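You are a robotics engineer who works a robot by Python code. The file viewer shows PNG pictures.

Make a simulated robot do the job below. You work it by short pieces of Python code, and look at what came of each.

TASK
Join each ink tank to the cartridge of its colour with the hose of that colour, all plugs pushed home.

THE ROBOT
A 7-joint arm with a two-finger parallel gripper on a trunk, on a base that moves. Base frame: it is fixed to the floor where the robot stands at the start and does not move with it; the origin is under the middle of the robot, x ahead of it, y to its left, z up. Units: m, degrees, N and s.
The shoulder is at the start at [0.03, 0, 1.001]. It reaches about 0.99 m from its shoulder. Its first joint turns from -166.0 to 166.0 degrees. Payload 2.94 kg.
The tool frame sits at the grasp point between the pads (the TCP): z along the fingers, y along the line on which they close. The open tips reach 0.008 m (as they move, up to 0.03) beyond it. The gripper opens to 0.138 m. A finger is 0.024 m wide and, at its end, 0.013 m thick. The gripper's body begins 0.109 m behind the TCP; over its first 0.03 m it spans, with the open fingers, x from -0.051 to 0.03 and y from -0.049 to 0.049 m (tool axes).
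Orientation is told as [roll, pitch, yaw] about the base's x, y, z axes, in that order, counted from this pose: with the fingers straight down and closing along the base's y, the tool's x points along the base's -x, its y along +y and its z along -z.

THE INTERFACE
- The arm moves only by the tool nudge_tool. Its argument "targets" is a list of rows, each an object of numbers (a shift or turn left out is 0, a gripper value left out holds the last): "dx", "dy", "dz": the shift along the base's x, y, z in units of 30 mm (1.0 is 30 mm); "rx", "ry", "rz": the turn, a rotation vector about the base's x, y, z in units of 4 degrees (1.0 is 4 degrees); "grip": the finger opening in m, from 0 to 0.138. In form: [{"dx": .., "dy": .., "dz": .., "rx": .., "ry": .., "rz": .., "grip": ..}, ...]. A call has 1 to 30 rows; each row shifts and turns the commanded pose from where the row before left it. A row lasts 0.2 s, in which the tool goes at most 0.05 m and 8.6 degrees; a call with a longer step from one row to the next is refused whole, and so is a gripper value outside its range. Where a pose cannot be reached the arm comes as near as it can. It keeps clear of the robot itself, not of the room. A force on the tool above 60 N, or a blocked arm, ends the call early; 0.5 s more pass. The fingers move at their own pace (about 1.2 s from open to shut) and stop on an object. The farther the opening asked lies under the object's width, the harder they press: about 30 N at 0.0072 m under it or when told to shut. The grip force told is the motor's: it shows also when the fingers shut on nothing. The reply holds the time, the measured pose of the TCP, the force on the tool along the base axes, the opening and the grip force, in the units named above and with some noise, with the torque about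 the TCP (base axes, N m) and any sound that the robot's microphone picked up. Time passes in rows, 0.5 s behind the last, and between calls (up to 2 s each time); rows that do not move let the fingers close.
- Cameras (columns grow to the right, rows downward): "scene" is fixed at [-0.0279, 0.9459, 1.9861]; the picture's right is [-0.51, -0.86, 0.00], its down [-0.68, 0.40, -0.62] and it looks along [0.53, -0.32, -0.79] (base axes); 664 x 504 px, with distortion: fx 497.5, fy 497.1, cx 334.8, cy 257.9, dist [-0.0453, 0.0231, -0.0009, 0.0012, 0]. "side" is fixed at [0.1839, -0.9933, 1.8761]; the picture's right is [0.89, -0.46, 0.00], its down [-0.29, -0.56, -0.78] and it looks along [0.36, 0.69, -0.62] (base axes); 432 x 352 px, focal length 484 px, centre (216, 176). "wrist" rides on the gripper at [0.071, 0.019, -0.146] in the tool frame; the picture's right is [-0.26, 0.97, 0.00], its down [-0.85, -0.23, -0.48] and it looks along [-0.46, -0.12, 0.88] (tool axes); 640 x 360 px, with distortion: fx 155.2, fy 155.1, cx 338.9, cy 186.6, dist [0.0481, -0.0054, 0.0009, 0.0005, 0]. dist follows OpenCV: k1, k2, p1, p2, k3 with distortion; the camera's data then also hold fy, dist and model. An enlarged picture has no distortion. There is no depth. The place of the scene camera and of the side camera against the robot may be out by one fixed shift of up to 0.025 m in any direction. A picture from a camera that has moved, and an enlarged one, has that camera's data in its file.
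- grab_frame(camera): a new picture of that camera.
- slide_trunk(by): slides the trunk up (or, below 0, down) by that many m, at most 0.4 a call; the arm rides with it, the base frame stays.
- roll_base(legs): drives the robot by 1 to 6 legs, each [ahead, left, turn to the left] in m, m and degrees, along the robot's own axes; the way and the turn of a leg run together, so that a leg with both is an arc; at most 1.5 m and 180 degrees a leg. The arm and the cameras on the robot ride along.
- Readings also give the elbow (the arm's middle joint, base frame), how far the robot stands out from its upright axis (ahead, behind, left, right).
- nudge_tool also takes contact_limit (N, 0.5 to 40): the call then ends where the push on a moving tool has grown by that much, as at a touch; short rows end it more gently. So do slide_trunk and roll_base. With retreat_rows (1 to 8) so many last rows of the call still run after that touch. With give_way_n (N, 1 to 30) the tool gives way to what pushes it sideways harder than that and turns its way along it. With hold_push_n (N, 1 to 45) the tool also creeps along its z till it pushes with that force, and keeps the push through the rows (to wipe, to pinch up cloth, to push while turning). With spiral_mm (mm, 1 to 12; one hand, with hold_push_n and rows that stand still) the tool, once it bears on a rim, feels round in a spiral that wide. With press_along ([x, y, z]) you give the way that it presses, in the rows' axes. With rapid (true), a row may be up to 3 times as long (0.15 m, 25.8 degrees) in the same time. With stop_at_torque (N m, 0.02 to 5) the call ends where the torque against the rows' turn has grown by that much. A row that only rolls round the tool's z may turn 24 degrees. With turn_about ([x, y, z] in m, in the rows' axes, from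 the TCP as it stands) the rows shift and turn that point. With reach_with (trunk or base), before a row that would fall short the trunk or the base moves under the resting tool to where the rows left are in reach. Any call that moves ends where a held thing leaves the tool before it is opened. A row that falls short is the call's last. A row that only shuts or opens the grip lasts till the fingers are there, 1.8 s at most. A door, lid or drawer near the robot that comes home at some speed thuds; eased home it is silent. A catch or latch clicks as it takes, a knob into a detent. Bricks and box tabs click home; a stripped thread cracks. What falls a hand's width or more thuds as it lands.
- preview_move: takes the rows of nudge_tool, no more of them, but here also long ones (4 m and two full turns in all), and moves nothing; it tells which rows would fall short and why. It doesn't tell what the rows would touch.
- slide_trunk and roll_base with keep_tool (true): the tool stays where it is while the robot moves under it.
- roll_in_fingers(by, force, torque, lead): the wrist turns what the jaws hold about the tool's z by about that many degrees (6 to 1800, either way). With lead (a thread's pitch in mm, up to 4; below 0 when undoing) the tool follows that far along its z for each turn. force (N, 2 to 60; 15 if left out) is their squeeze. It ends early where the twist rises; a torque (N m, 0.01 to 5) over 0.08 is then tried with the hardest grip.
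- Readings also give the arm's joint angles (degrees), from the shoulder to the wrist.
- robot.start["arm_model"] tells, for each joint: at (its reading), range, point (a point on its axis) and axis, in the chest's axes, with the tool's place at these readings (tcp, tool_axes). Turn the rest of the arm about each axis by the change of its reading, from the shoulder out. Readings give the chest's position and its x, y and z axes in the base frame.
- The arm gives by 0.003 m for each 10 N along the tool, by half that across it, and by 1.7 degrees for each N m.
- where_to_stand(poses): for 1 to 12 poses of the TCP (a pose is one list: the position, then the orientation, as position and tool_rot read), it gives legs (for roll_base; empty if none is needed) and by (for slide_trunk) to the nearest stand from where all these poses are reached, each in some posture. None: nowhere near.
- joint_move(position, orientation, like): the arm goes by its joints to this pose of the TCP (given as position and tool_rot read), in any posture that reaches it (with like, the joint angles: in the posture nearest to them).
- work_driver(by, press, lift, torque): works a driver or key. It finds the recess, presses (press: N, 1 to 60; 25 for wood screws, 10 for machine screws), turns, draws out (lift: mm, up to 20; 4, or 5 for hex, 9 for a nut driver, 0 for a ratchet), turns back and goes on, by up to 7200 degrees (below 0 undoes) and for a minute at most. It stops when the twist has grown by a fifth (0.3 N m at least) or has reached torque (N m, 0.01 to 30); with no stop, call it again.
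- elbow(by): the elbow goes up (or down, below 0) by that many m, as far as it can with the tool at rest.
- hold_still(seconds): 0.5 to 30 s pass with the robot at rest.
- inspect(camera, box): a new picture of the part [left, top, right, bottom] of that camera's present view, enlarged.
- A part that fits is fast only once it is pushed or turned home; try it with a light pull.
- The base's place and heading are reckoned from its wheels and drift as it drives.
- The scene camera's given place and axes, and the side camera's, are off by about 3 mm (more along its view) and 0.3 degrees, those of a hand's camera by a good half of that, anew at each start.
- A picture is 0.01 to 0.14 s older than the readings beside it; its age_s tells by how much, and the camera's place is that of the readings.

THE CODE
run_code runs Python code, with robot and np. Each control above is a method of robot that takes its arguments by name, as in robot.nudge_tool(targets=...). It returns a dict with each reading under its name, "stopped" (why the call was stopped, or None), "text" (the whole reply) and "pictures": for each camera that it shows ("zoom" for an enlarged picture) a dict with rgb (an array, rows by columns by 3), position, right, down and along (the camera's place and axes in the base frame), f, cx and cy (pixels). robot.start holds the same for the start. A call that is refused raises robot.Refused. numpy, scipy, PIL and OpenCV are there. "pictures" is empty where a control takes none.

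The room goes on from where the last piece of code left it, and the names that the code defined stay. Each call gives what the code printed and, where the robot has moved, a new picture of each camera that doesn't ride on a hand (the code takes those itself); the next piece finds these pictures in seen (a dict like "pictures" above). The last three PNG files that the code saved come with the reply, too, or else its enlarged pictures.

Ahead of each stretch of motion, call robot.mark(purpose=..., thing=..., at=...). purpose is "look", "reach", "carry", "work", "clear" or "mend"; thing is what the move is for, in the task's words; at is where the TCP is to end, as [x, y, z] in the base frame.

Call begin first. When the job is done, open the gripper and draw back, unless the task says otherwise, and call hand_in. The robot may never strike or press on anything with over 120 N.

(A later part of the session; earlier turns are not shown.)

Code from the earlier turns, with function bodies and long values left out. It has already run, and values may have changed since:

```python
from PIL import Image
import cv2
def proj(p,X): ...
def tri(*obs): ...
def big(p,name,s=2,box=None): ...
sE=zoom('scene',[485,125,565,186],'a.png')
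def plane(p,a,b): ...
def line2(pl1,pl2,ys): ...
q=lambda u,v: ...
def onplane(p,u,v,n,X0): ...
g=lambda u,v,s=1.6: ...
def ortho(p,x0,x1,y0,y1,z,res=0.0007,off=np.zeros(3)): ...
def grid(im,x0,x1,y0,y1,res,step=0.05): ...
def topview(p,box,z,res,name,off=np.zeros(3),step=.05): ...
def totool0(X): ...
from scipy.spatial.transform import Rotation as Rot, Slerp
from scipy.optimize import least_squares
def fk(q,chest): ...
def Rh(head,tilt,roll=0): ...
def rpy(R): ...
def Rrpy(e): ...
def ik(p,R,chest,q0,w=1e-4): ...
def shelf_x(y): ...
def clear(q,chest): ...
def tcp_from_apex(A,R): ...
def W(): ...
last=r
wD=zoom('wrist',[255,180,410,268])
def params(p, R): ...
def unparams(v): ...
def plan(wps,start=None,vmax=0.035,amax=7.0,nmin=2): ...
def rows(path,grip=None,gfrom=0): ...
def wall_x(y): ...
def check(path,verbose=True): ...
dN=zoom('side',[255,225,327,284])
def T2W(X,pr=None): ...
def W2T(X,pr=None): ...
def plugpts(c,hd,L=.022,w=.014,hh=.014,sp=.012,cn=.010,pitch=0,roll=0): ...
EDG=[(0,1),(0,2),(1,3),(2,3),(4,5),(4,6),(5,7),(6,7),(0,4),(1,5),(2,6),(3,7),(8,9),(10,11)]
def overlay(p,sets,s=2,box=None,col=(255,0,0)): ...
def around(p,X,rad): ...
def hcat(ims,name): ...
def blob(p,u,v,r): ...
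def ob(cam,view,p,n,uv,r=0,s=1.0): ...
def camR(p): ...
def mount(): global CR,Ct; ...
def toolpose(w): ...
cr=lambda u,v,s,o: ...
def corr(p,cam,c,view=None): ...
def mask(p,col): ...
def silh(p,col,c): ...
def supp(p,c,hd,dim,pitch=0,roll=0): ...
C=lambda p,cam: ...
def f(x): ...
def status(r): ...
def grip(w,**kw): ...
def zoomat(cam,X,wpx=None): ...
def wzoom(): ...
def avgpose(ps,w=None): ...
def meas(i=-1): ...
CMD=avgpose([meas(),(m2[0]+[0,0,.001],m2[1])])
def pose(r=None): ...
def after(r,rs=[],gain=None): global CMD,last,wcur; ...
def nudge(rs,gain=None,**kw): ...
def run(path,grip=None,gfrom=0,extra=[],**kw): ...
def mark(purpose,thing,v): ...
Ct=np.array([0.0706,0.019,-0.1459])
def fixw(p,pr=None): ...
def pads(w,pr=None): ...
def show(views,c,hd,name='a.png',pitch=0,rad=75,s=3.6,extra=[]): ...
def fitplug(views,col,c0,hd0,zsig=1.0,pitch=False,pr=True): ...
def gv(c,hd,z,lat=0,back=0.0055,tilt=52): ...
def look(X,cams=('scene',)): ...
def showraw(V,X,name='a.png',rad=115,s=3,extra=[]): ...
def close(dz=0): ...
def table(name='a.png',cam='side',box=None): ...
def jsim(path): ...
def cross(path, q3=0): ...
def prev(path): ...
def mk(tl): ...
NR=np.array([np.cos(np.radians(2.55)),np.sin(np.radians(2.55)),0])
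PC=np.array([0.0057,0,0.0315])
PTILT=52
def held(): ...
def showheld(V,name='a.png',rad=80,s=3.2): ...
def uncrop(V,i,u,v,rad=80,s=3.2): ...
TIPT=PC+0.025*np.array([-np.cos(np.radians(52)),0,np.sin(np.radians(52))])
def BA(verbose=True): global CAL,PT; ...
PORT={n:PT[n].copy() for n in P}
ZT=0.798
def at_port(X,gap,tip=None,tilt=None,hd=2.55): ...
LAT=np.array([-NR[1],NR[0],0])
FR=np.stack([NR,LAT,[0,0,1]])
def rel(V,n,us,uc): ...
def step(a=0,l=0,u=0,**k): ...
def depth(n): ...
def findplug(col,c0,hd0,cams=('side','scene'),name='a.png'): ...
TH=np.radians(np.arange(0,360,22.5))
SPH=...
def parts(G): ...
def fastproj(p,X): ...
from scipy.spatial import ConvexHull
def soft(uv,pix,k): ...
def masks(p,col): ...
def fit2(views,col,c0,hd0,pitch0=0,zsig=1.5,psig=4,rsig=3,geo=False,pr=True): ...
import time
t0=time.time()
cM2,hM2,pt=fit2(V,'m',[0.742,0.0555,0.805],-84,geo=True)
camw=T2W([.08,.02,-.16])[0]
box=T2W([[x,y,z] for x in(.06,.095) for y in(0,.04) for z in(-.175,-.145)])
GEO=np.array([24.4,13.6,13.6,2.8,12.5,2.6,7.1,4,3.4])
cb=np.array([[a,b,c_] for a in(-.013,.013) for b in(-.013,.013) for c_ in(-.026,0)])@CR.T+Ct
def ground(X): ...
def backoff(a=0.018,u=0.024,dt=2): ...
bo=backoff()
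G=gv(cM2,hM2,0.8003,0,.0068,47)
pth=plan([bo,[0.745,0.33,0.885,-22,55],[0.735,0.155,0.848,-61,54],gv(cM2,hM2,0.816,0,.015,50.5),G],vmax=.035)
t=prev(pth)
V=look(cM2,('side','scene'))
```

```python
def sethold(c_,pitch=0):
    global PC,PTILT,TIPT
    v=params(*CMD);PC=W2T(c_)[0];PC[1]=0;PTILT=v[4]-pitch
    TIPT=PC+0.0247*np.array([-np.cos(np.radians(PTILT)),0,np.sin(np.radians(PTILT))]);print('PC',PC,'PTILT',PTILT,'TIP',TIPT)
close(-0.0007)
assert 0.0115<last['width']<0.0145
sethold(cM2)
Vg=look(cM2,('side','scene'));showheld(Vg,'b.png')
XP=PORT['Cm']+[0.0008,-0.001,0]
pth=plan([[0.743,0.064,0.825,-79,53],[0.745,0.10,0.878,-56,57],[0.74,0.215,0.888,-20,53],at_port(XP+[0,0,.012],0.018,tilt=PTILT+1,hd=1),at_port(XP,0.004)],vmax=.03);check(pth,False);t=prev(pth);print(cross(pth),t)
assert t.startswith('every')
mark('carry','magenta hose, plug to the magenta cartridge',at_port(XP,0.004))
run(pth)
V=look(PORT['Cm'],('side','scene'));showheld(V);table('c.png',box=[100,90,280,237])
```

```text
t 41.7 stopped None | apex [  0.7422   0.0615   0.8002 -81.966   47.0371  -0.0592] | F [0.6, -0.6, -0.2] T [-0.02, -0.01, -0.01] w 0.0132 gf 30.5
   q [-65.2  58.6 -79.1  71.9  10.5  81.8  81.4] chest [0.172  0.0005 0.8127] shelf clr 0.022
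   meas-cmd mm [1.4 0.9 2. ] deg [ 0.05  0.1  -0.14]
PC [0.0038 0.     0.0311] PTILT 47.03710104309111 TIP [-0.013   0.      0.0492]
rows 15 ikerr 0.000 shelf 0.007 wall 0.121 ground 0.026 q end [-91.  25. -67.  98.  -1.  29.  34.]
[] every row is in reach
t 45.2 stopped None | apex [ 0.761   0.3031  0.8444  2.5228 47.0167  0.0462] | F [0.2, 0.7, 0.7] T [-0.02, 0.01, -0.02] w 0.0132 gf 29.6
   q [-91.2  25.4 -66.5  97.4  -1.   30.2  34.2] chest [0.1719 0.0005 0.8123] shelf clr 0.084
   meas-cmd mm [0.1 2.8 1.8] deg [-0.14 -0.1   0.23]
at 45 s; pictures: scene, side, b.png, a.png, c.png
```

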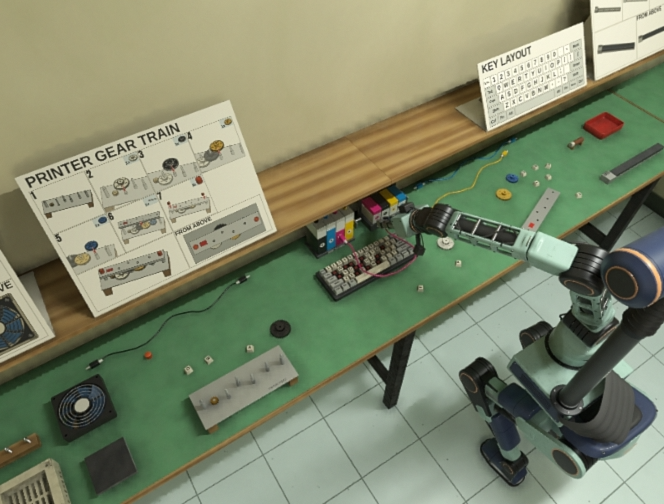

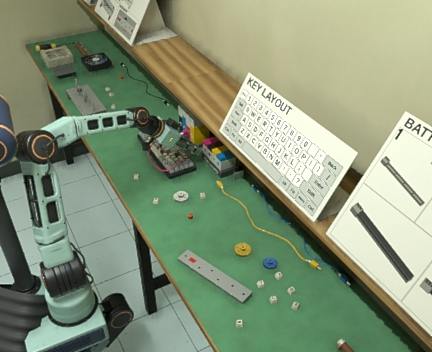

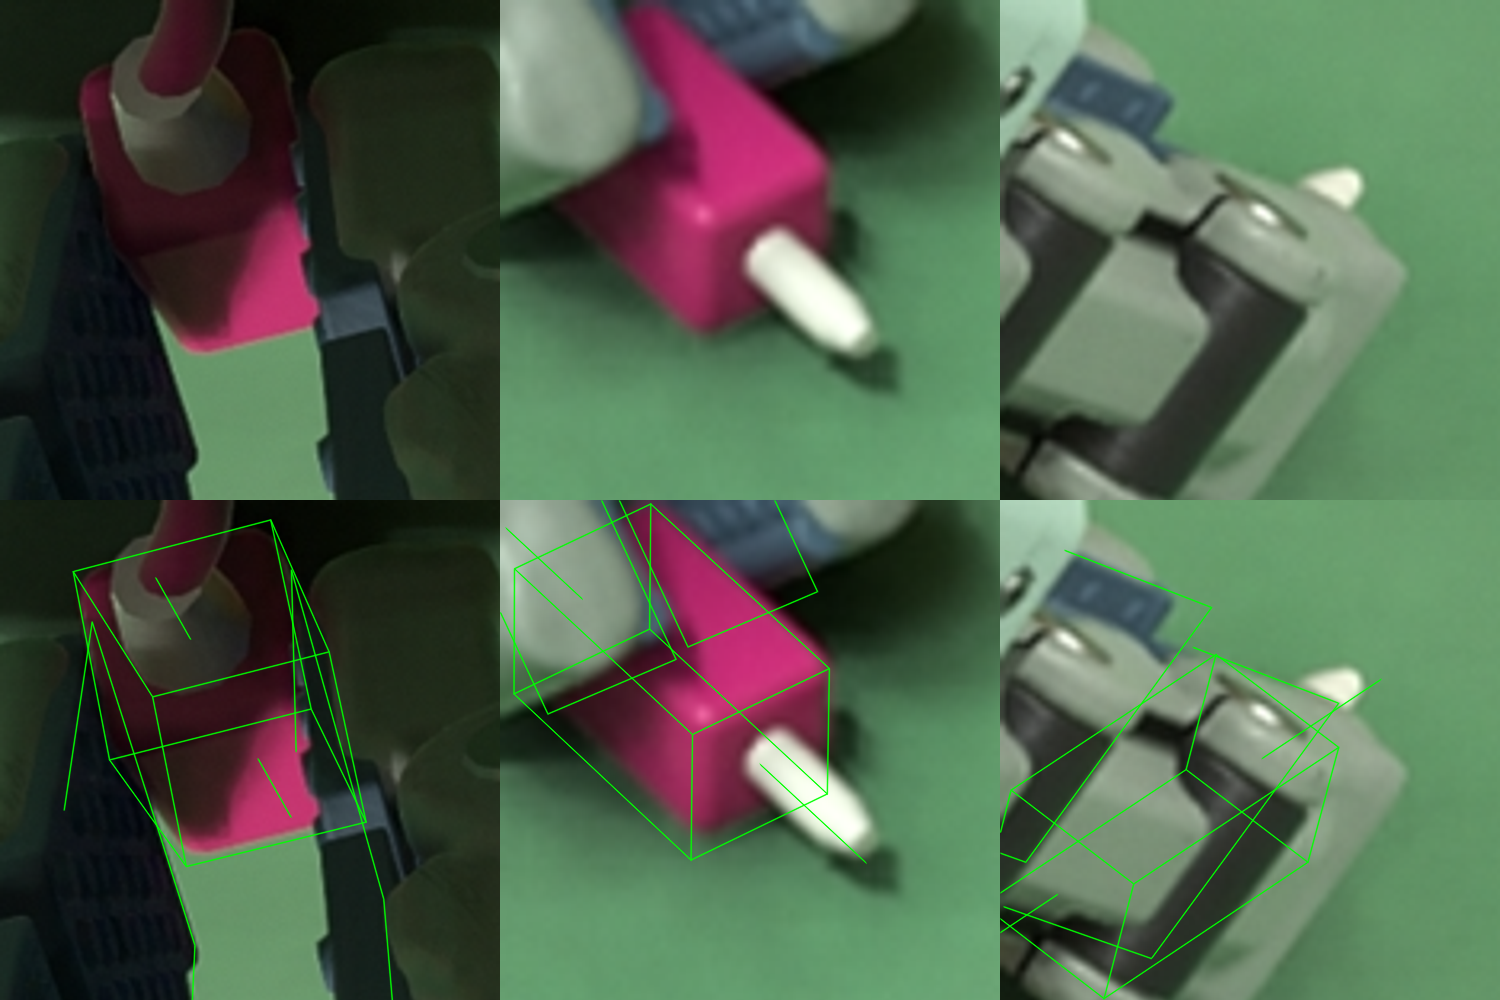

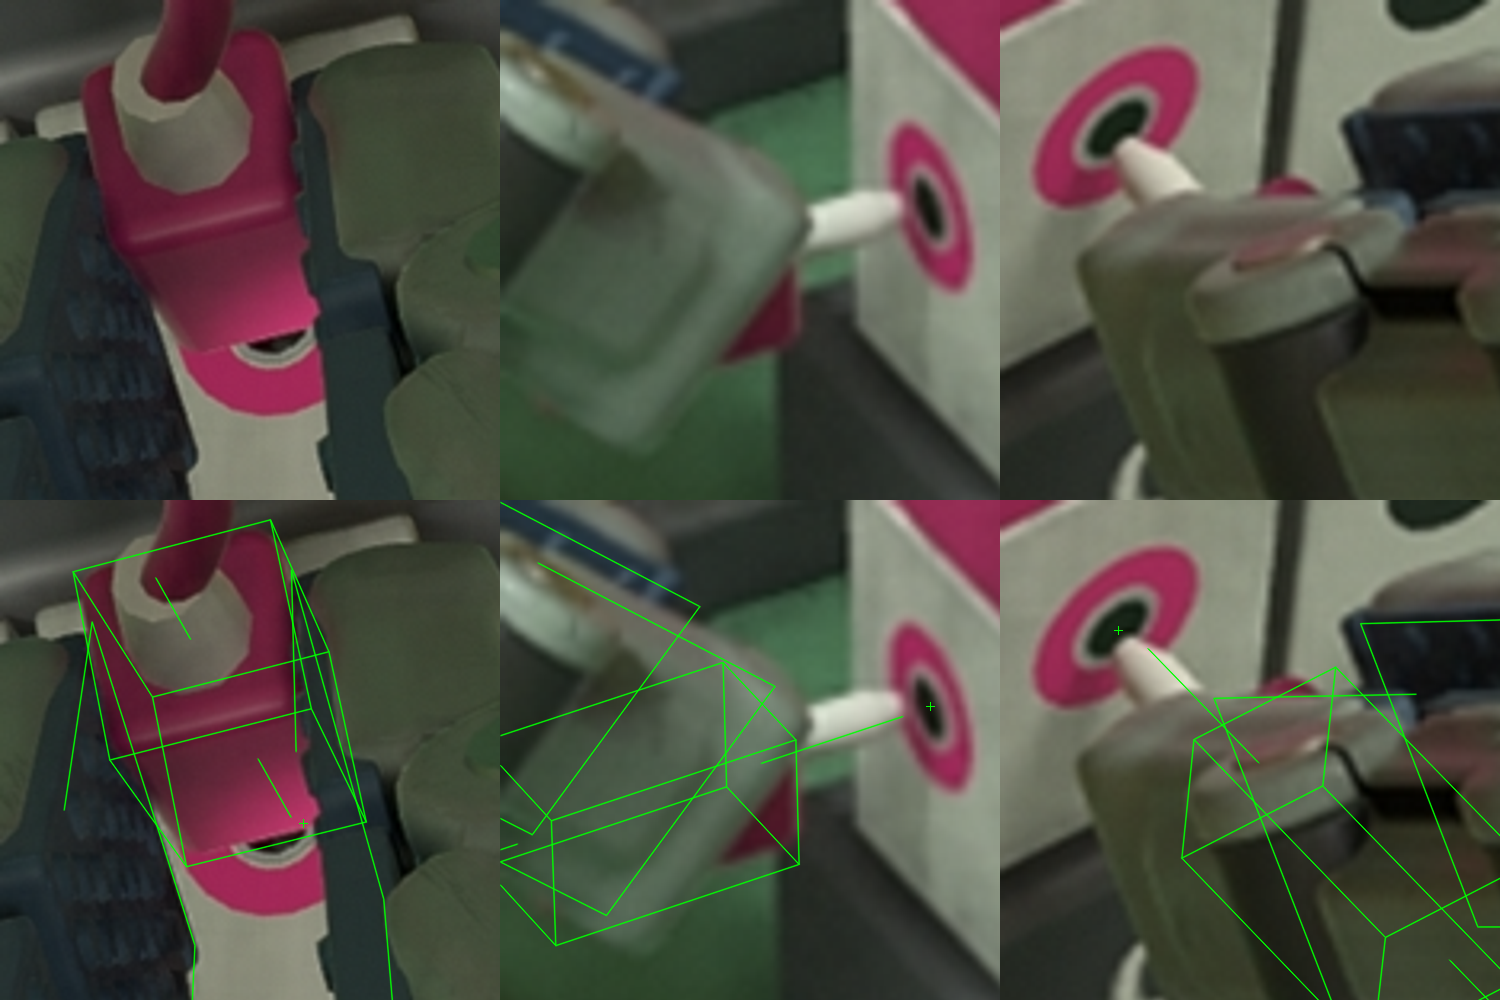

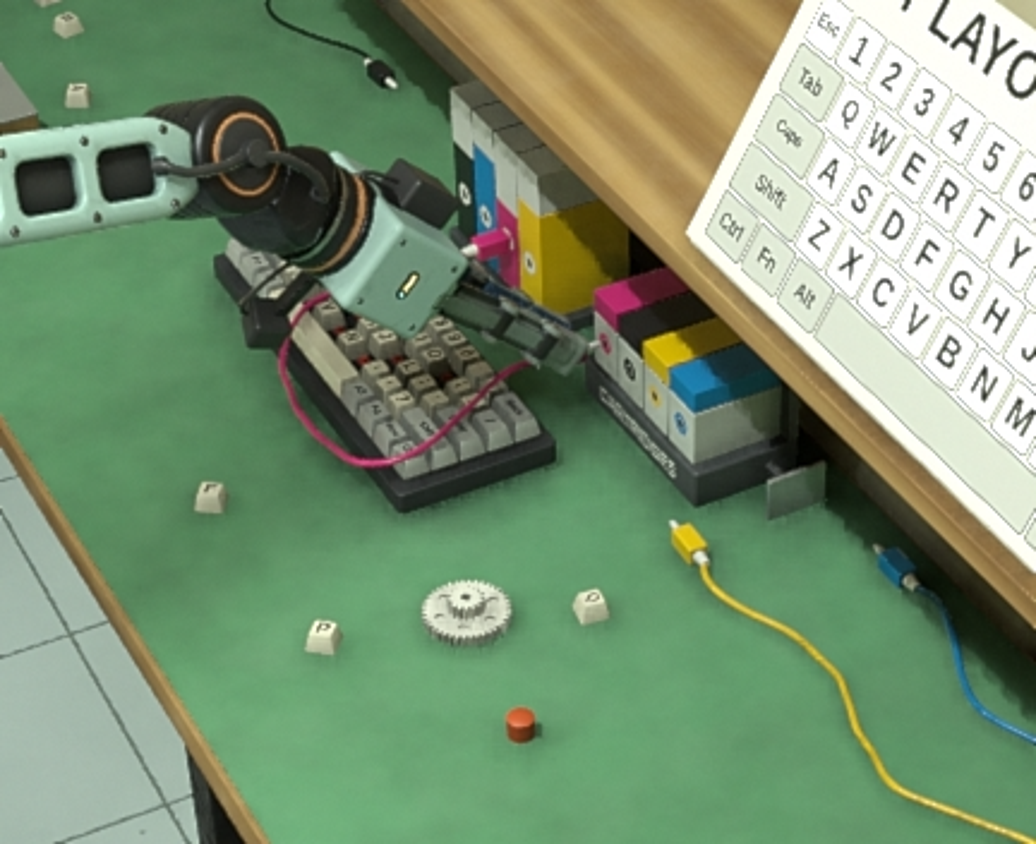

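```python
d=rel(V,'Cm',(903,202),(1122,143))*1000
def push(n,d,thing,over=6.5):
    tot=-d[0]+13.0+over-1;k=int(round(tot/1.6))
    mark('work',thing,at_port(PORT[n],-0.013))
    nudge([step(1,-d[1],-d[2])]+[step(tot/k)]*k,contact_limit=24,gain=None)
    depth(n)
assert np.abs(d[1:]).max()<2.5
push('Cm',d*[1,1,.8],'magenta hose, plug into the magenta cartridge')
V=look(PORT['Cm'],('side','scene'));showraw(V,PORT['Cm'],rad=75,s=3.3)
```

```text
tip rel port (along,left,up) mm [-1.9  1.   0.6] [0.0002 0.0002] tip in tool [-0.0142  0.0015  0.05  ] model [-0.013   0.      0.0492]
t 48.0 stopped stopped in row 12: the force on the tool changed by as much as was asked; the commanded pose now lies on the row's line, as far along as the tool got | apex [ 0.7649  0.3036  0.843   2.4702 45.9608 -0.0975] | F [-4.6, -0.4, 0.9] T [0.0, 0.08, 0.0] w 0.0132 gf 30.1
   q [-88.8  25.4 -64.5  96.3  -0.3  31.3  33. ] chest [0.172  0.0005 0.8123] shelf clr 0.077
   >> stopped in row 12: the force on the tool changed by as much as was asked; the commanded pose now lies on the row's line, as far along as the tool got
   meas-cmd mm [-17.5   0.5  -0.8] deg [-0.05 -1.06 -0.14]
   tip meas [ 0.8 -0.2 -1.6] cmd [ 0.8 -0.2 -1.6] F(port axes) [-4.6 -0.2  0.9]
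at 48 s; pictures: scene, side, a.png
```

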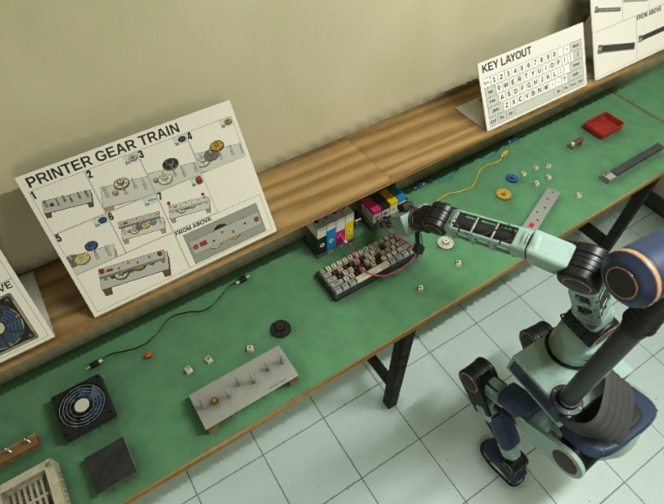

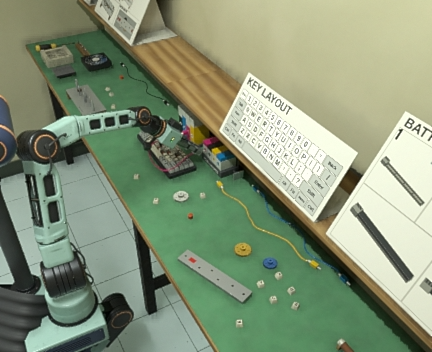

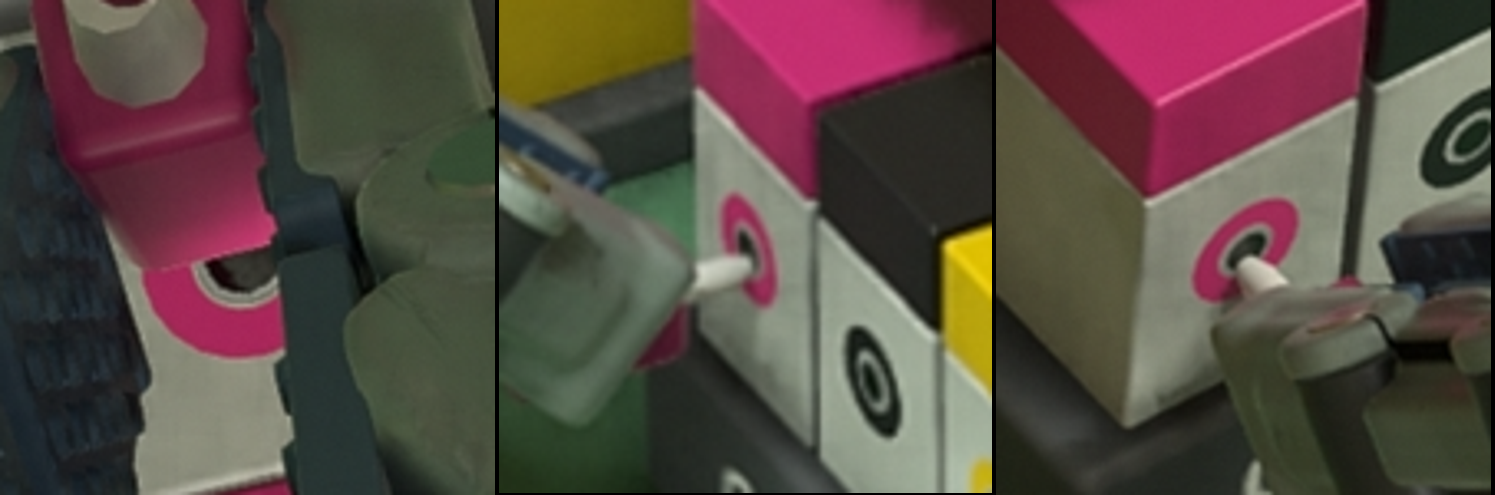

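```python
print(last['text'])
def circ(X,r,ax=None):
    a=np.radians(np.arange(0,360,15));return np.array(X)+r*(np.outer(np.cos(a),LAT)+np.outer(np.sin(a),[0,0,1]))
CE=[(i,(i+1)%24) for i in range(24)]
def spig(tip): return [(circ(tip,.00125),CE),(circ(tip-NR*.004,.0025),CE),(circ(tip-NR*.0125,.0025),CE)]
def showtip(V,n,d,name='a.png'):
    tip=PORT[n]+FR.T@np.array(d)*1e-3;X=PORT[n]-NR*.004
    top=[overlay(p,[],12,around(p,X,22))[:520,:520] for p in V[1:]];bot=[overlay(p,spig(tip)+[(PORT[n][None],None)],12,around(p,X,22),col=(0,255,0))[:520,:520] for p in V[1:]]
    Image.fromarray(np.vstack([np.hstack(top),np.hstack(bot)])).save(name)
showtip(V,'Cm',[0,0,-1.5])
hcat([overlay(p,[],5,[250,140,380,300]) for p in(Vg[0],V[0])],'b.png')
```

```text
t: 48.0
position: [0.7512, 0.3034, 0.8724]
tool_rot: [-0.1, -46.0, 2.6]
force: [-4.6, -0.4, 0.9]
torque: [0.0, 0.08, 0.0]
width: 0.0132
grip_force: 30.1
joint angles: [-88.8, 25.4, -64.5, 96.3, -0.3, 31.3, 33.0]
elbow: [0.2371, 0.1699, 1.1279]
joints allow a turn about the tool's z of: [180.0, -240.0]
trunk travel left (down, up): [-0.032, 0.422]
robot x, y, heading: [0.1712, 0.0001, 0.0]
stands out: [0.609, 0.283, 0.349, 0.283]
chest position: [0.172, 0.0005, 0.8123]
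chest axes: [[1.0, -0.0012, 0.0005], [0.0012, 1.0, 0.0001], [-0.0005, -0.0001, 1.0]]
stopped in row 12: the force on the tool changed by as much as was asked; the commanded pose now lies on the row's line, as far along as the tool got
at 48 s; pictures: a.png, b.png
```

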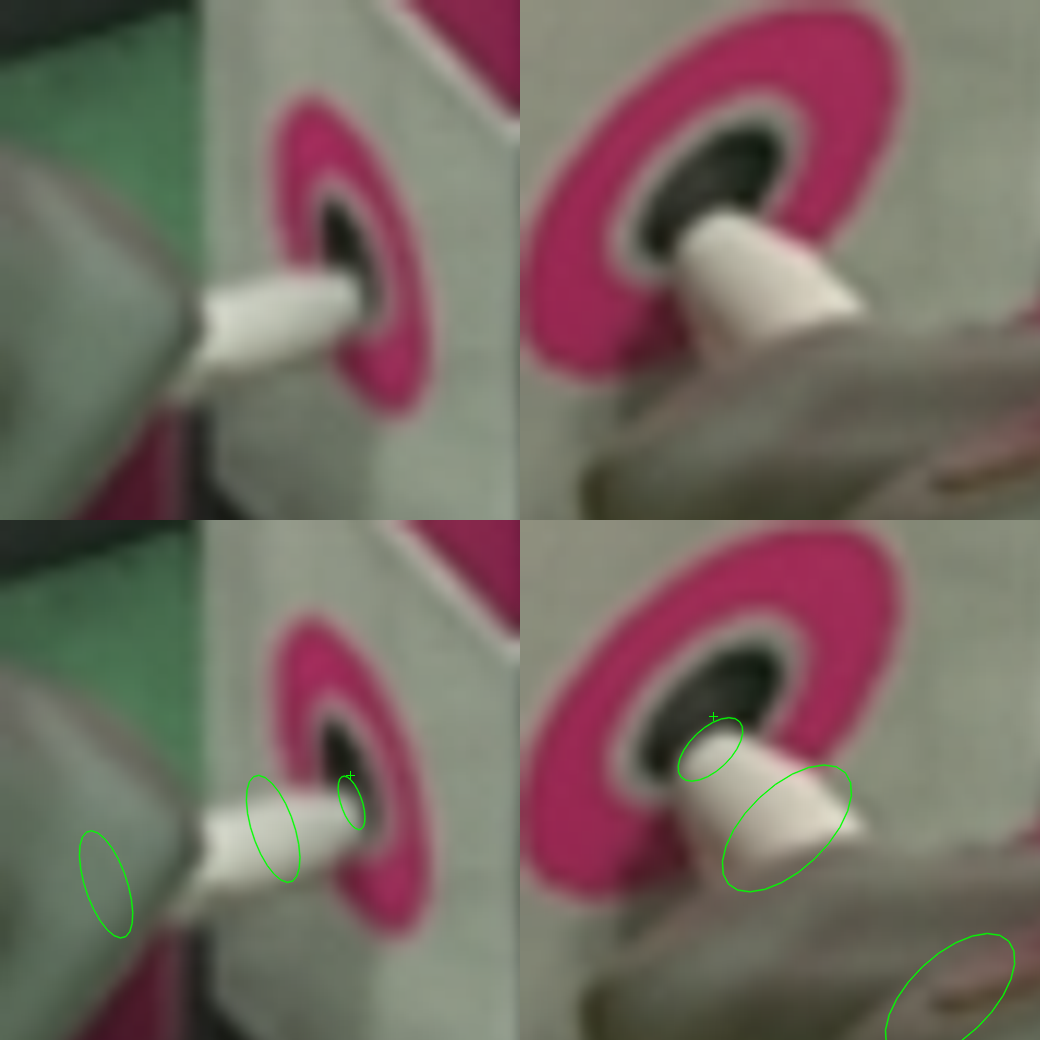

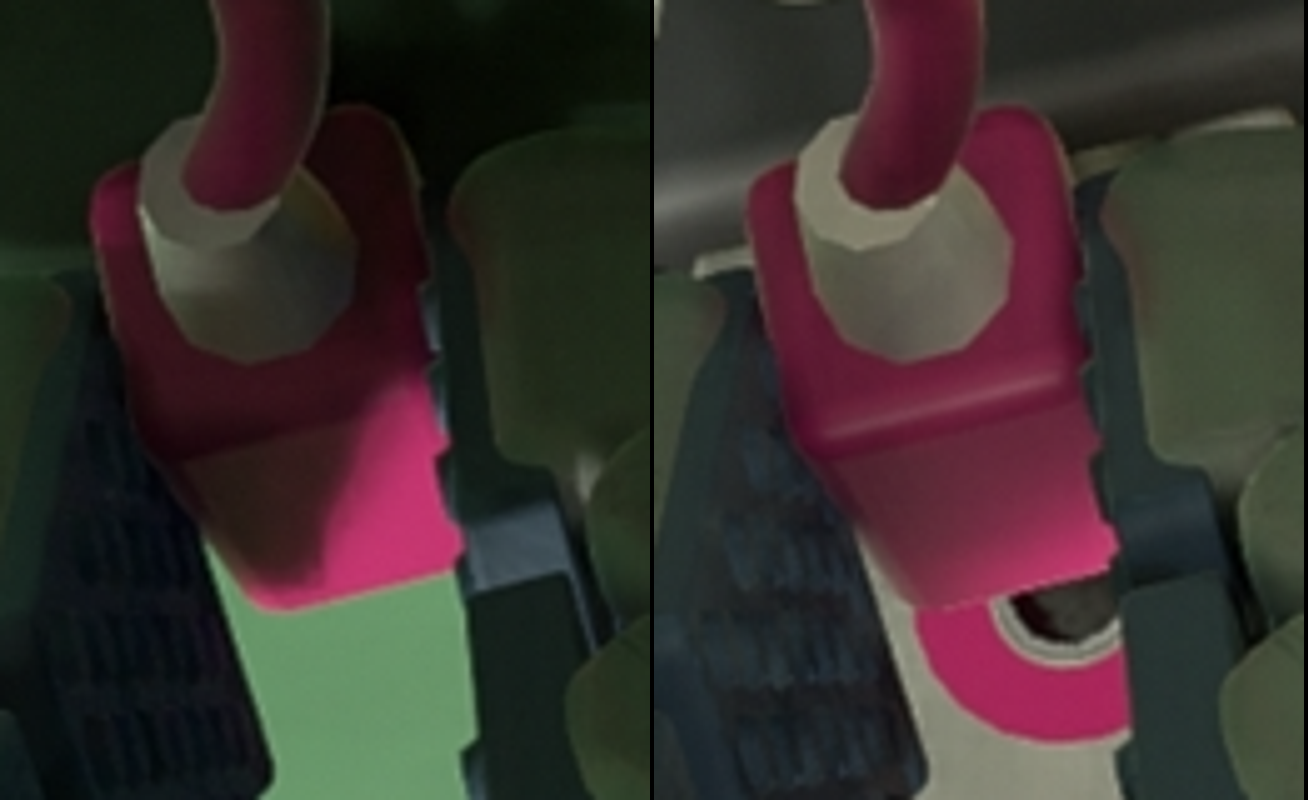

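```python
mark('mend','magenta hose, plug off the rim of the port',at_port(PORT['Cm'],0.001))
def trim(a=0,l=0,u=0,dt=0,dh=0,n=1):
    # move the spigot tip by (a,l,u) mm while tilting about it
    v=params(*CMD);tip=T2W(TIPT)[0]+FR.T@np.array([a,l,u])*1e-3;R=Rh(v[3]+dh,v[4]+dt,v[5]);return (tip-R@TIPT,R)
run([CMD,trim(-2.8,0,0.2,.4),trim(-3.5,0,1.9,1.3)],gain=1)
depth('Cm')
V=look(PORT['Cm'],('side','scene'));showtip(V,'Cm',[-1.5,0,0]);showraw(V,PORT['Cm'],'b.png',rad=75,s=3.3)
```

```text
t 48.9 stopped None | apex [ 0.7643  0.3021  0.8454  2.4838 48.1664  0.3104] | F [0.4, -0.2, -0.1] T [0.01, -0.02, 0.0] w 0.0132 gf 29.9
   q [-92.   25.4 -67.3  98.8  -1.9  27.9  35. ] chest [0.1721 0.0005 0.8123] shelf clr 0.087
   meas-cmd mm [ 2.9 -1.3  1.1] deg [0.01 0.91 0.41]
   tip meas [-0.  -1.7  1.9] cmd [-0.  -1.7  1.9] F(port axes) [ 0.4 -0.2 -0.1]
at 49 s; pictures: scene, side, a.png, b.png
```

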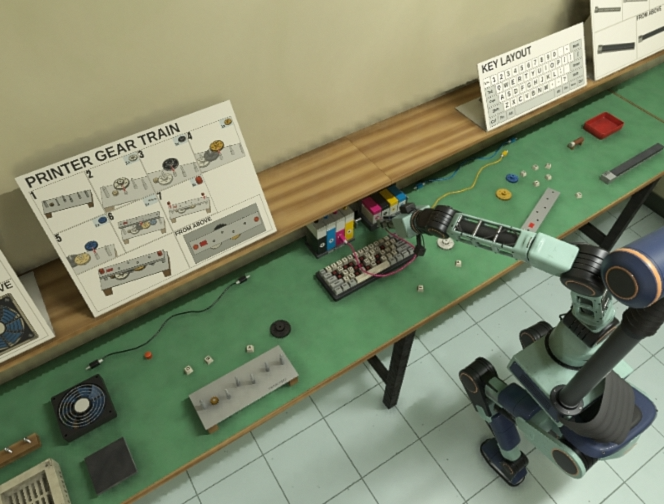

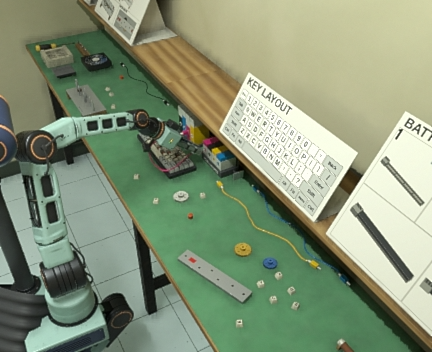

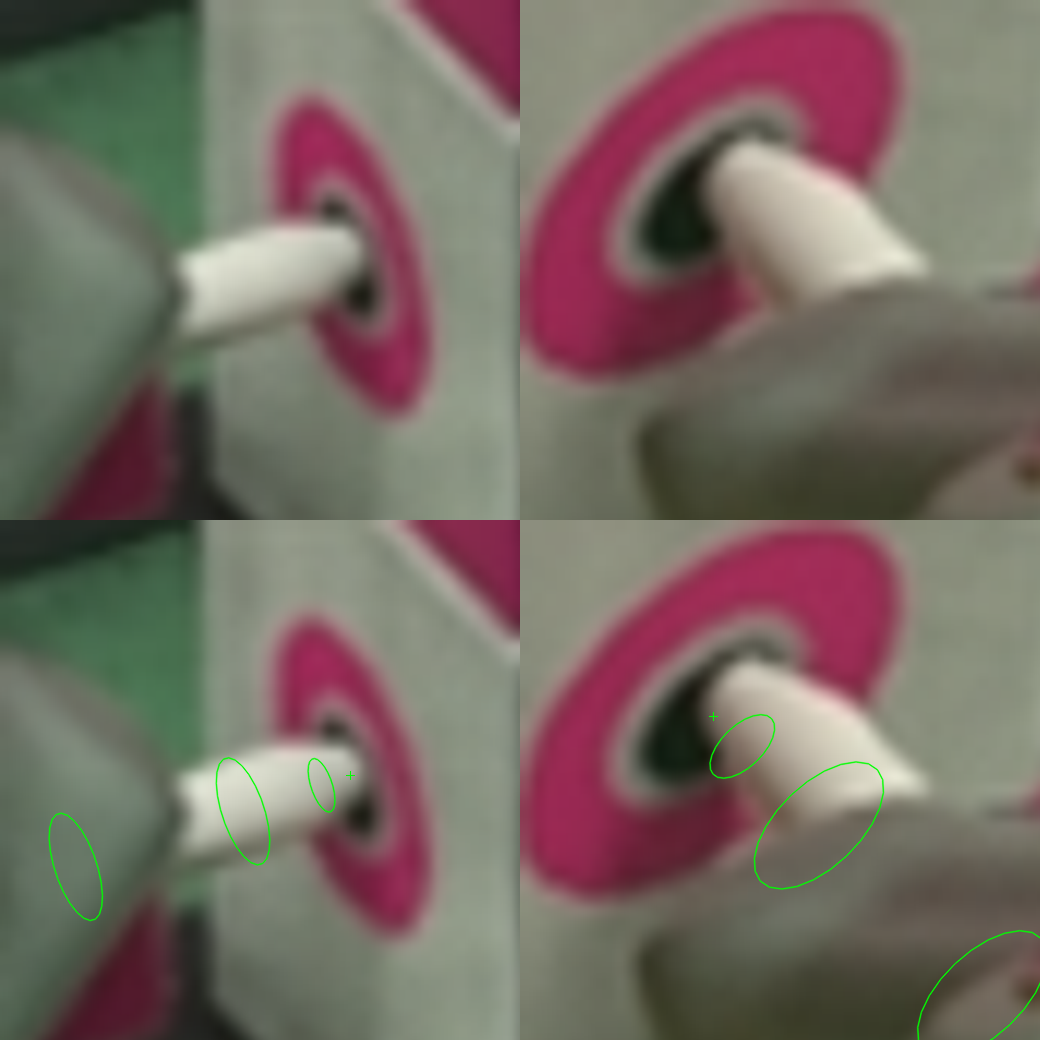

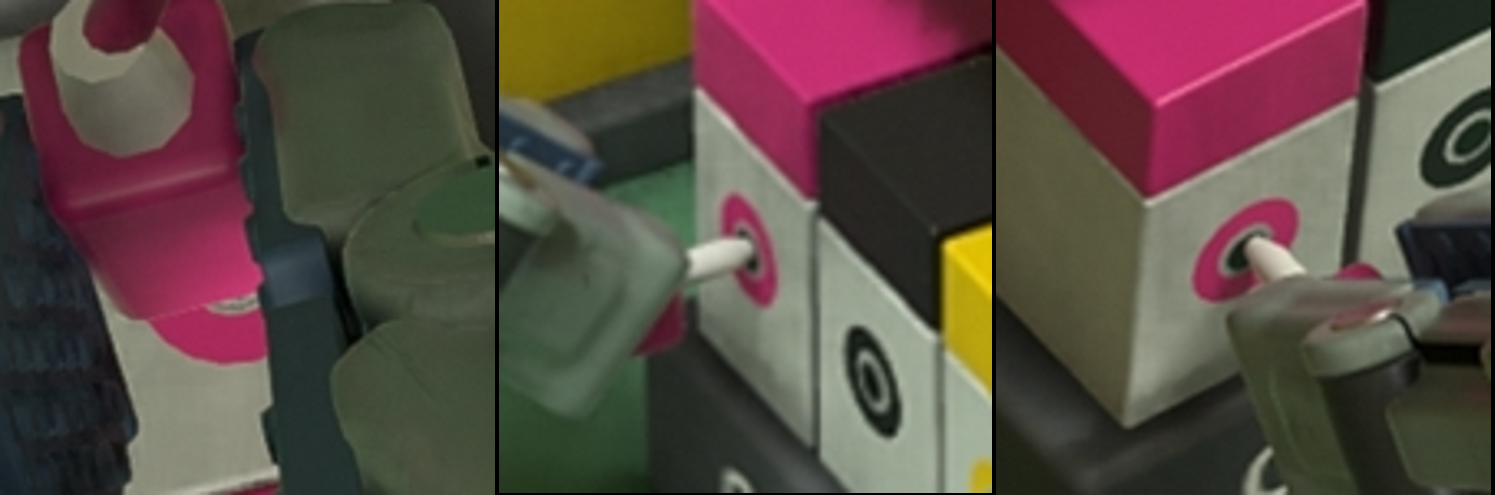

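```python
def rel2(V,n,ds,dc):
    # ds,dc: tip-centre minus port-centre in the 12x crops
    X,e=tri((V[1],*(proj(V[1],PORT[n])+np.array(ds)/12)),(V[2],*(proj(V[2],PORT[n])+np.array(dc)/12)))
    d=FR@(X-PORT[n])*1000;print('tip rel port mm',d.round(2),'miss',np.round(e[0]*1000,2));return d
V2=look(PORT['Cm'],('side','scene'))
def shiftpx(a,b,box):
    A,B=[cv2.cvtColor(p['rgb'],cv2.COLOR_RGB2GRAY)[box[1]:box[3],box[0]:box[2]].astype('f') for p in(a,b)]
    return np.round(cv2.phaseCorrelate(A,B,cv2.createHanningWindow(A.shape[::-1],cv2.CV_32F))[0],2)
print('settle shift px',shiftpx(V[0],V2[0],[0,100,140,340]))
d=rel2(V,'Cm',(0,-5),(30,-15))
mark('work','magenta hose, plug into the magenta cartridge',at_port(PORT['Cm'],-0.013))
nudge([step(0,-d[1],-d[2]*.85)]+[step(1.2)]*5,contact_limit=9,gain=0);depth('Cm')
V=look(PORT['Cm'],('side','scene'));showraw(V,PORT['Cm'],'b.png',rad=75,s=3.3)
```

```text
settle shift px [ 0.02 -0.01]
tip rel port mm [-0.45 -0.71  0.79] miss 0.09
t 50.4 stopped None | apex [ 0.7703  0.3031  0.8447  2.4838 48.1664  0.3104] | F [-3.8, 0.5, -1.0] T [0.0, 0.07, -0.01] w 0.0132 gf 30.0
   q [-90.6  25.9 -66.3  98.   -1.5  28.1  34.5] chest [0.1719 0.0005 0.8123] shelf clr 0.083
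   meas-cmd mm [-1.5  0.1 -0.2] deg [-0.09  0.07 -0.3 ]
   tip meas [ 4.5 -0.8  1.1] cmd [ 6.  -1.   1.3] F(port axes) [-3.8  0.7 -1. ]
at 50 s; pictures: scene, side, b.png
```

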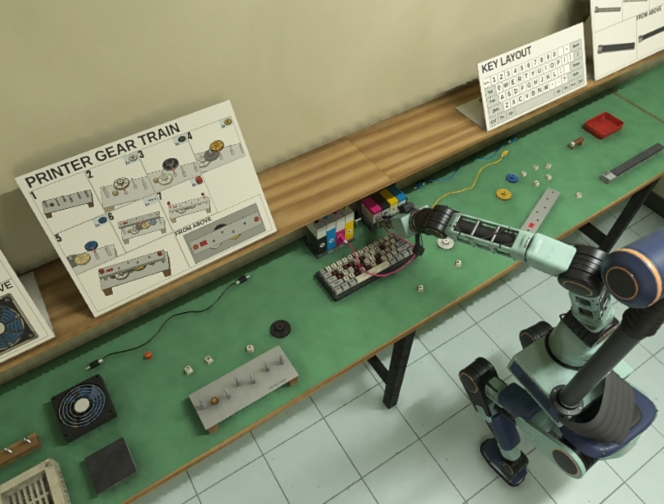

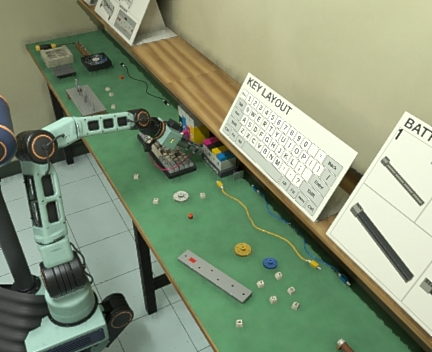

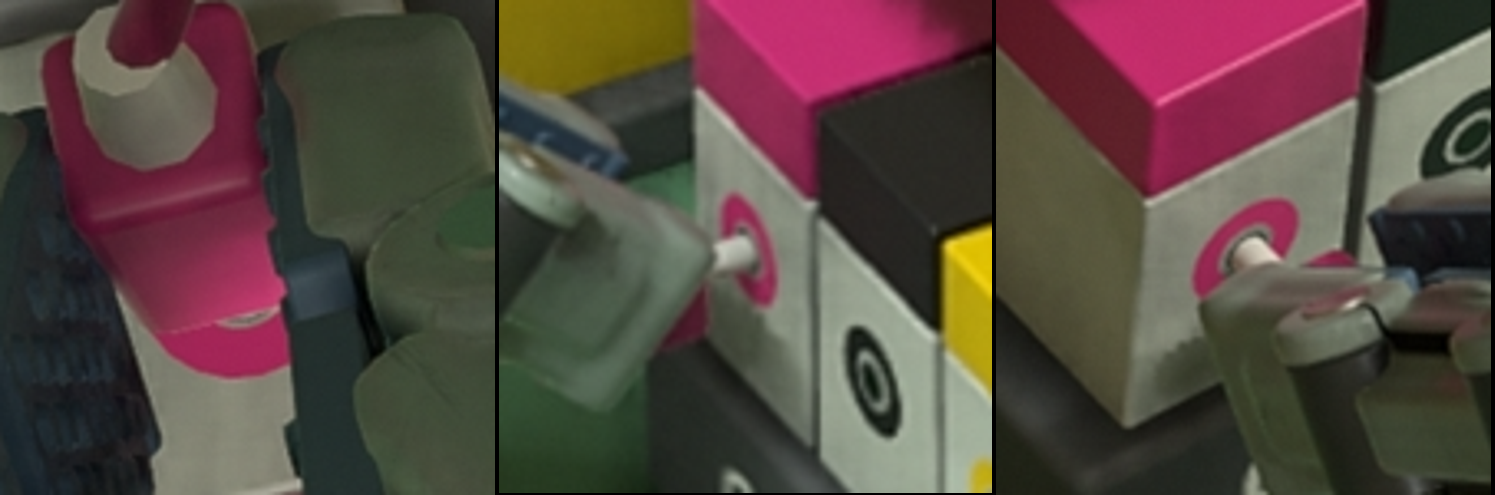

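```python
def home(n,mm):
    k=int(round(mm/2));nudge([step(mm/k)]*k,contact_limit=24,gain=None);depth(n)
    return 'snap' in last['text']
def pull(n,extra=2.0):
    F=-(FR@np.array(last['force']))[0];b=F*0.40+extra
    nudge([step(-b/3)]*3+[{},{}],gain=0);depth(n)
ok=home('Cm',14)
Vh=look(PORT['Cm'],('side','scene'));showraw(Vh,PORT['Cm'],'a.png',rad=75,s=3.3)
if ok:
    pull('Cm');V=look(PORT['Cm'],('side','scene'));showraw(V,PORT['Cm'],'b.png',rad=75,s=3.3)
    Vy=[C(zoomat(k,[.776,.16,.805]),k) for k in('side','scene')];cY1,hY1,pt=fit2(Vy,'y',[.776,.155,.805],90);show(Vy,cY1,hY1,'c.png',pitch=pt,rad=90,s=3.2)
```

```text
t 52.1 stopped None | apex [ 0.7843  0.3037  0.8447  2.4838 48.1664  0.3104] | F [-18.0, -4.0, 2.1] T [-0.09, 0.43, -0.1] w 0.0132 gf 30.1
   q [-87.   26.6 -63.6  95.7  -0.2  29.3  33. ] chest [ 0.1712 -0.0001  0.8125] shelf clr 0.073
   >> heard: snap
   meas-cmd mm [-7.1  0.6  0.2] deg [-0.04 -0.57 -0.4 ]
   tip meas [12.9 -0.1  1.1] cmd [20.  -1.   1.3] F(port axes) [-18.2  -3.2   2.1]
t 53.2 stopped None | apex [ 0.775   0.3033  0.8447  2.4838 48.1664  0.3104] | F [2.9, 0.5, 1.6] T [0.0, -0.07, 0.06] w 0.0132 gf 30.0
   q [-88.8  26.4 -65.   97.2  -1.   27.5  34. ] chest [0.1706 0.0011 0.8114] shelf clr 0.080
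   >> mean force: [2.42, -0.31, 1.11]
   meas-cmd mm [2.6 0.  0.1] deg [ 0.05  0.47 -0.21]
   tip meas [13.3 -1.   1.7] cmd [10.7 -1.   1.3] F(port axes) [ 2.4 -0.4  1.1]
plug [0.7807 0.161  0.7998] hd 135.5 pitch 46.5 roll -27.2 shifts mm [-1.4  1.2 -0.4 -1.5]
at 53 s; pictures: scene, side, a.png, b.png, c.png
```

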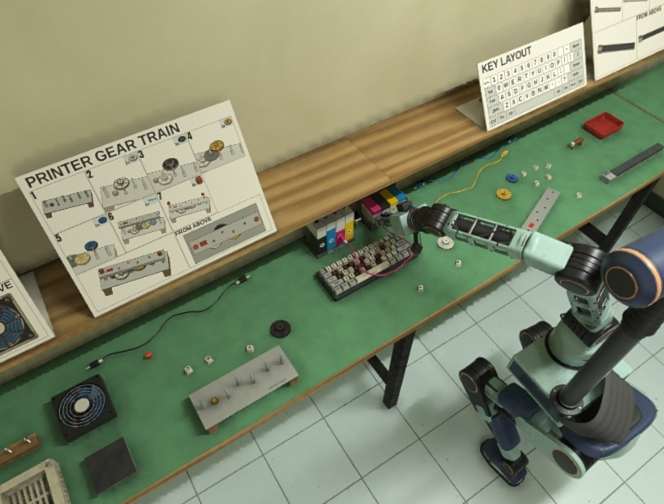

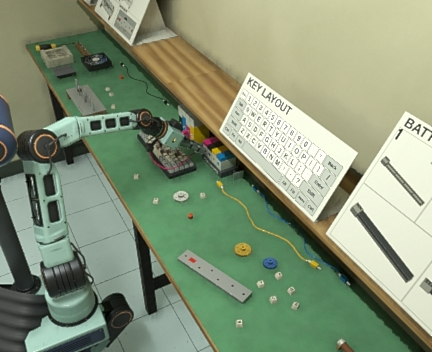

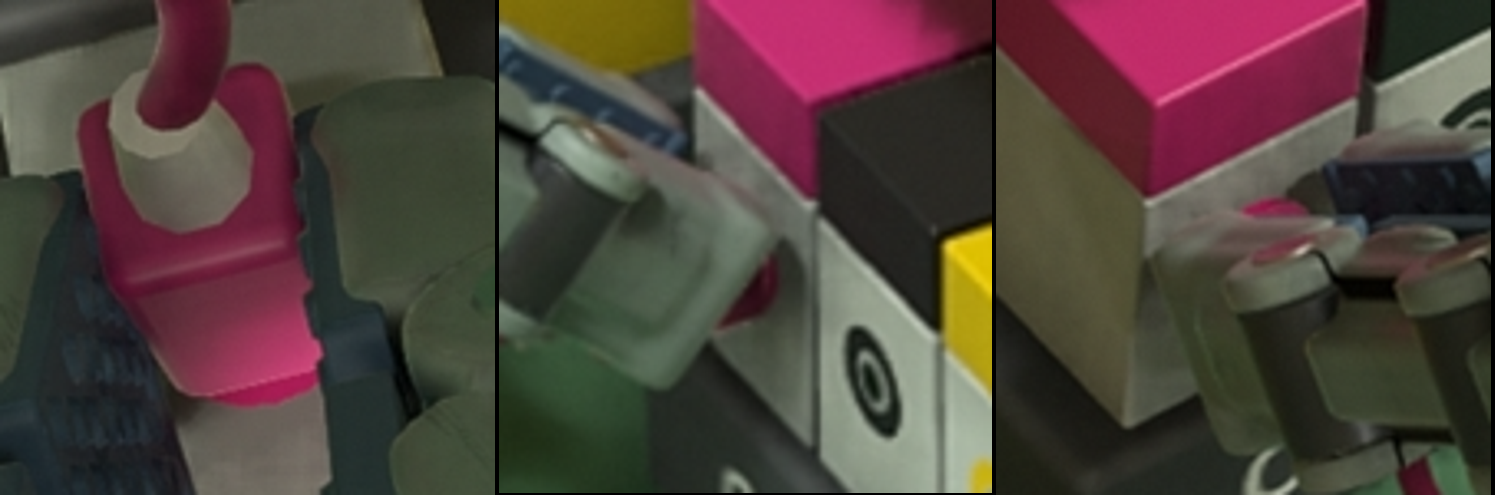

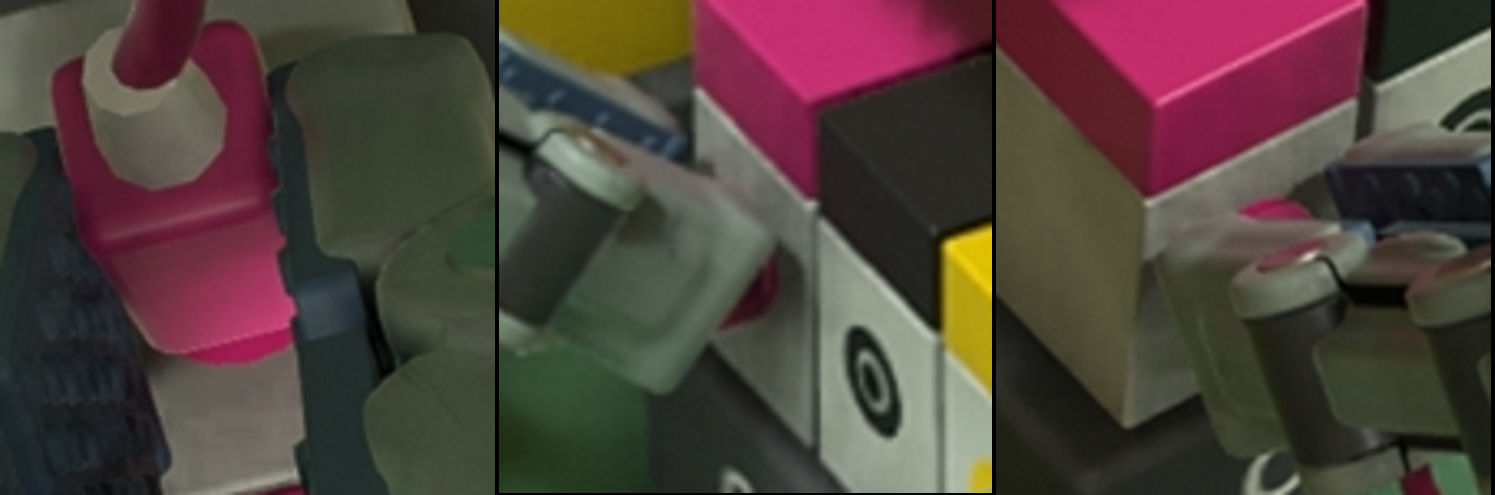

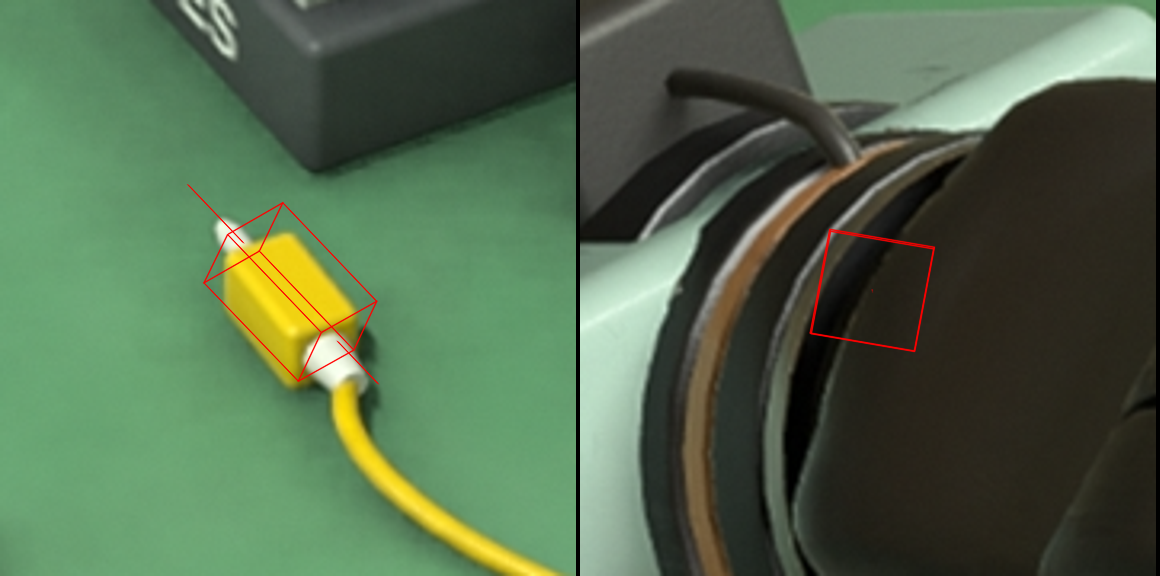

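```python
cY1,hY1,pt=fit2(Vy[:1],'y',[.776,.155,.805],90,zsig=.1,psig=.1,rsig=.1)
bo=backoff(dt=0)
G=gv(cY1,hY1,0.7998,0,.0058,52)
pth=plan([bo,[0.745,0.245,0.872,25,44],[0.755,0.17,0.845,60,52],gv(cY1,hY1,0.817,0,.016,54),G],vmax=.035);check(pth,True);t=prev(pth);print(cross(pth),t)
```

```text
plug [0.776  0.1519 0.805 ] hd 89.8 pitch -0.0 roll -0.0 shifts mm [0.  0.2] 
0 [ 0.775  0.303  0.845  2.484 48.166  0.31 ] [-88.  26. -65.  97.  -1.  28.  34.] ik 0.000 shelf 0.077 wall 0.134 ground 0.054
1 [ 0.767  0.303  0.856  2.484 48.166  0.162] [-91.  25. -67.  97.  -2.  30.  34.] ik 0.000 shelf 0.082 wall 0.142 ground 0.038
2 [ 0.752  0.296  0.87   4.521 47.626  0.   ] [-95.  21. -69.  99.  -5.  31.  33.] ik 0.000 shelf 0.092 wall 0.156 ground 0.052
3 [ 0.748  0.279  0.871 11.239 46.017  0.   ] [-92.  13. -66. 102.  -5.  29.  23.] ik 0.000 shelf 0.088 wall 0.156 ground 0.054
4 [ 0.746  0.262  0.872 18.02  44.7    0.   ] [-86.   8. -61. 104.   1.  28.   9.] ik 0.000 shelf 0.083 wall 0.154 ground 0.056
5 [ 0.745  0.245  0.872 24.886 44.    -0.   ] [-78.   5. -58. 105.  12.  29. -11.] ik 0.000 shelf 0.081 wall 0.151 ground 0.056
6 [ 0.746  0.229  0.87  31.751 44.667  0.   ] [-72.   4. -56. 106.  27.  31. -33.] ik 0.000 shelf 0.074 wall 0.148 ground 0.099
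7 [ 0.747  0.213  0.866 38.457 46.312  0.   ] [-65.   4. -55. 107.  43.  35. -56.] ik 0.000 shelf 0.068 wall 0.144 ground 0.094
8 [ 0.749  0.198  0.86  45.051 48.371  0.   ] [-57.   7. -54. 108.  57.  42. -76.] ik 0.000 shelf 0.049 wall 0.141 ground 0.086
9 [ 0.752  0.184  0.853 51.664 50.365  0.   ] [-49.  11. -53. 107.  66.  53. -90.] ik 0.000 shelf 0.031 wall 0.136 ground 0.079
10 [ 0.754  0.172  0.846 58.416 51.805  0.   ] [ -40.   16.  -52.  104.   71.   64. -100.] ik 0.000 shelf 0.014 wall 0.131 ground 0.071
11 [ 0.758  0.163  0.841 65.29  52.473  0.   ] [ -33.   22.  -49.   99.   73.   74. -106.] ik 0.000 shelf 0.004 wall 0.125 ground 0.066
12 [ 0.762  0.155  0.838 72.18  52.974  0.   ] [ -27.   27.  -47.   92.   74.   83. -110.] ik 0.000 shelf 0.008 wall 0.118 ground 0.062
13 [ 0.767  0.147  0.834 79.075 53.409  0.   ] [ -21.   33.  -45.   85.   74.   91. -113.] ik 0.000 shelf 0.014 wall 0.105 ground 0.058
14 [ 0.773  0.14   0.829 85.971 53.801  0.   ] [ -16.   38.  -42.   76.   74.   98. -116.] ik 0.000 shelf 0.022 wall 0.090 ground 0.052
15 [ 0.776  0.139  0.811 89.766 53.469  0.   ] [ -14.   42.  -41.   73.   74.  101. -118.] ik 0.000 shelf 0.036 wall 0.082 ground 0.035
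16 [ 0.776  0.146  0.8   89.766 52.     0.   ] [ -16.   42.  -41.   74.   73.   99. -118.] ik 0.000 shelf 0.040 wall 0.081 ground 0.025
rows 16 ikerr 0.000 shelf 0.004 wall 0.081 ground 0.025 q end [ -16.   42.  -41.   74.   73.   99. -118.]
[(4, -28.5)] every row is in reach
at 53 s; pictures: scene, side
```

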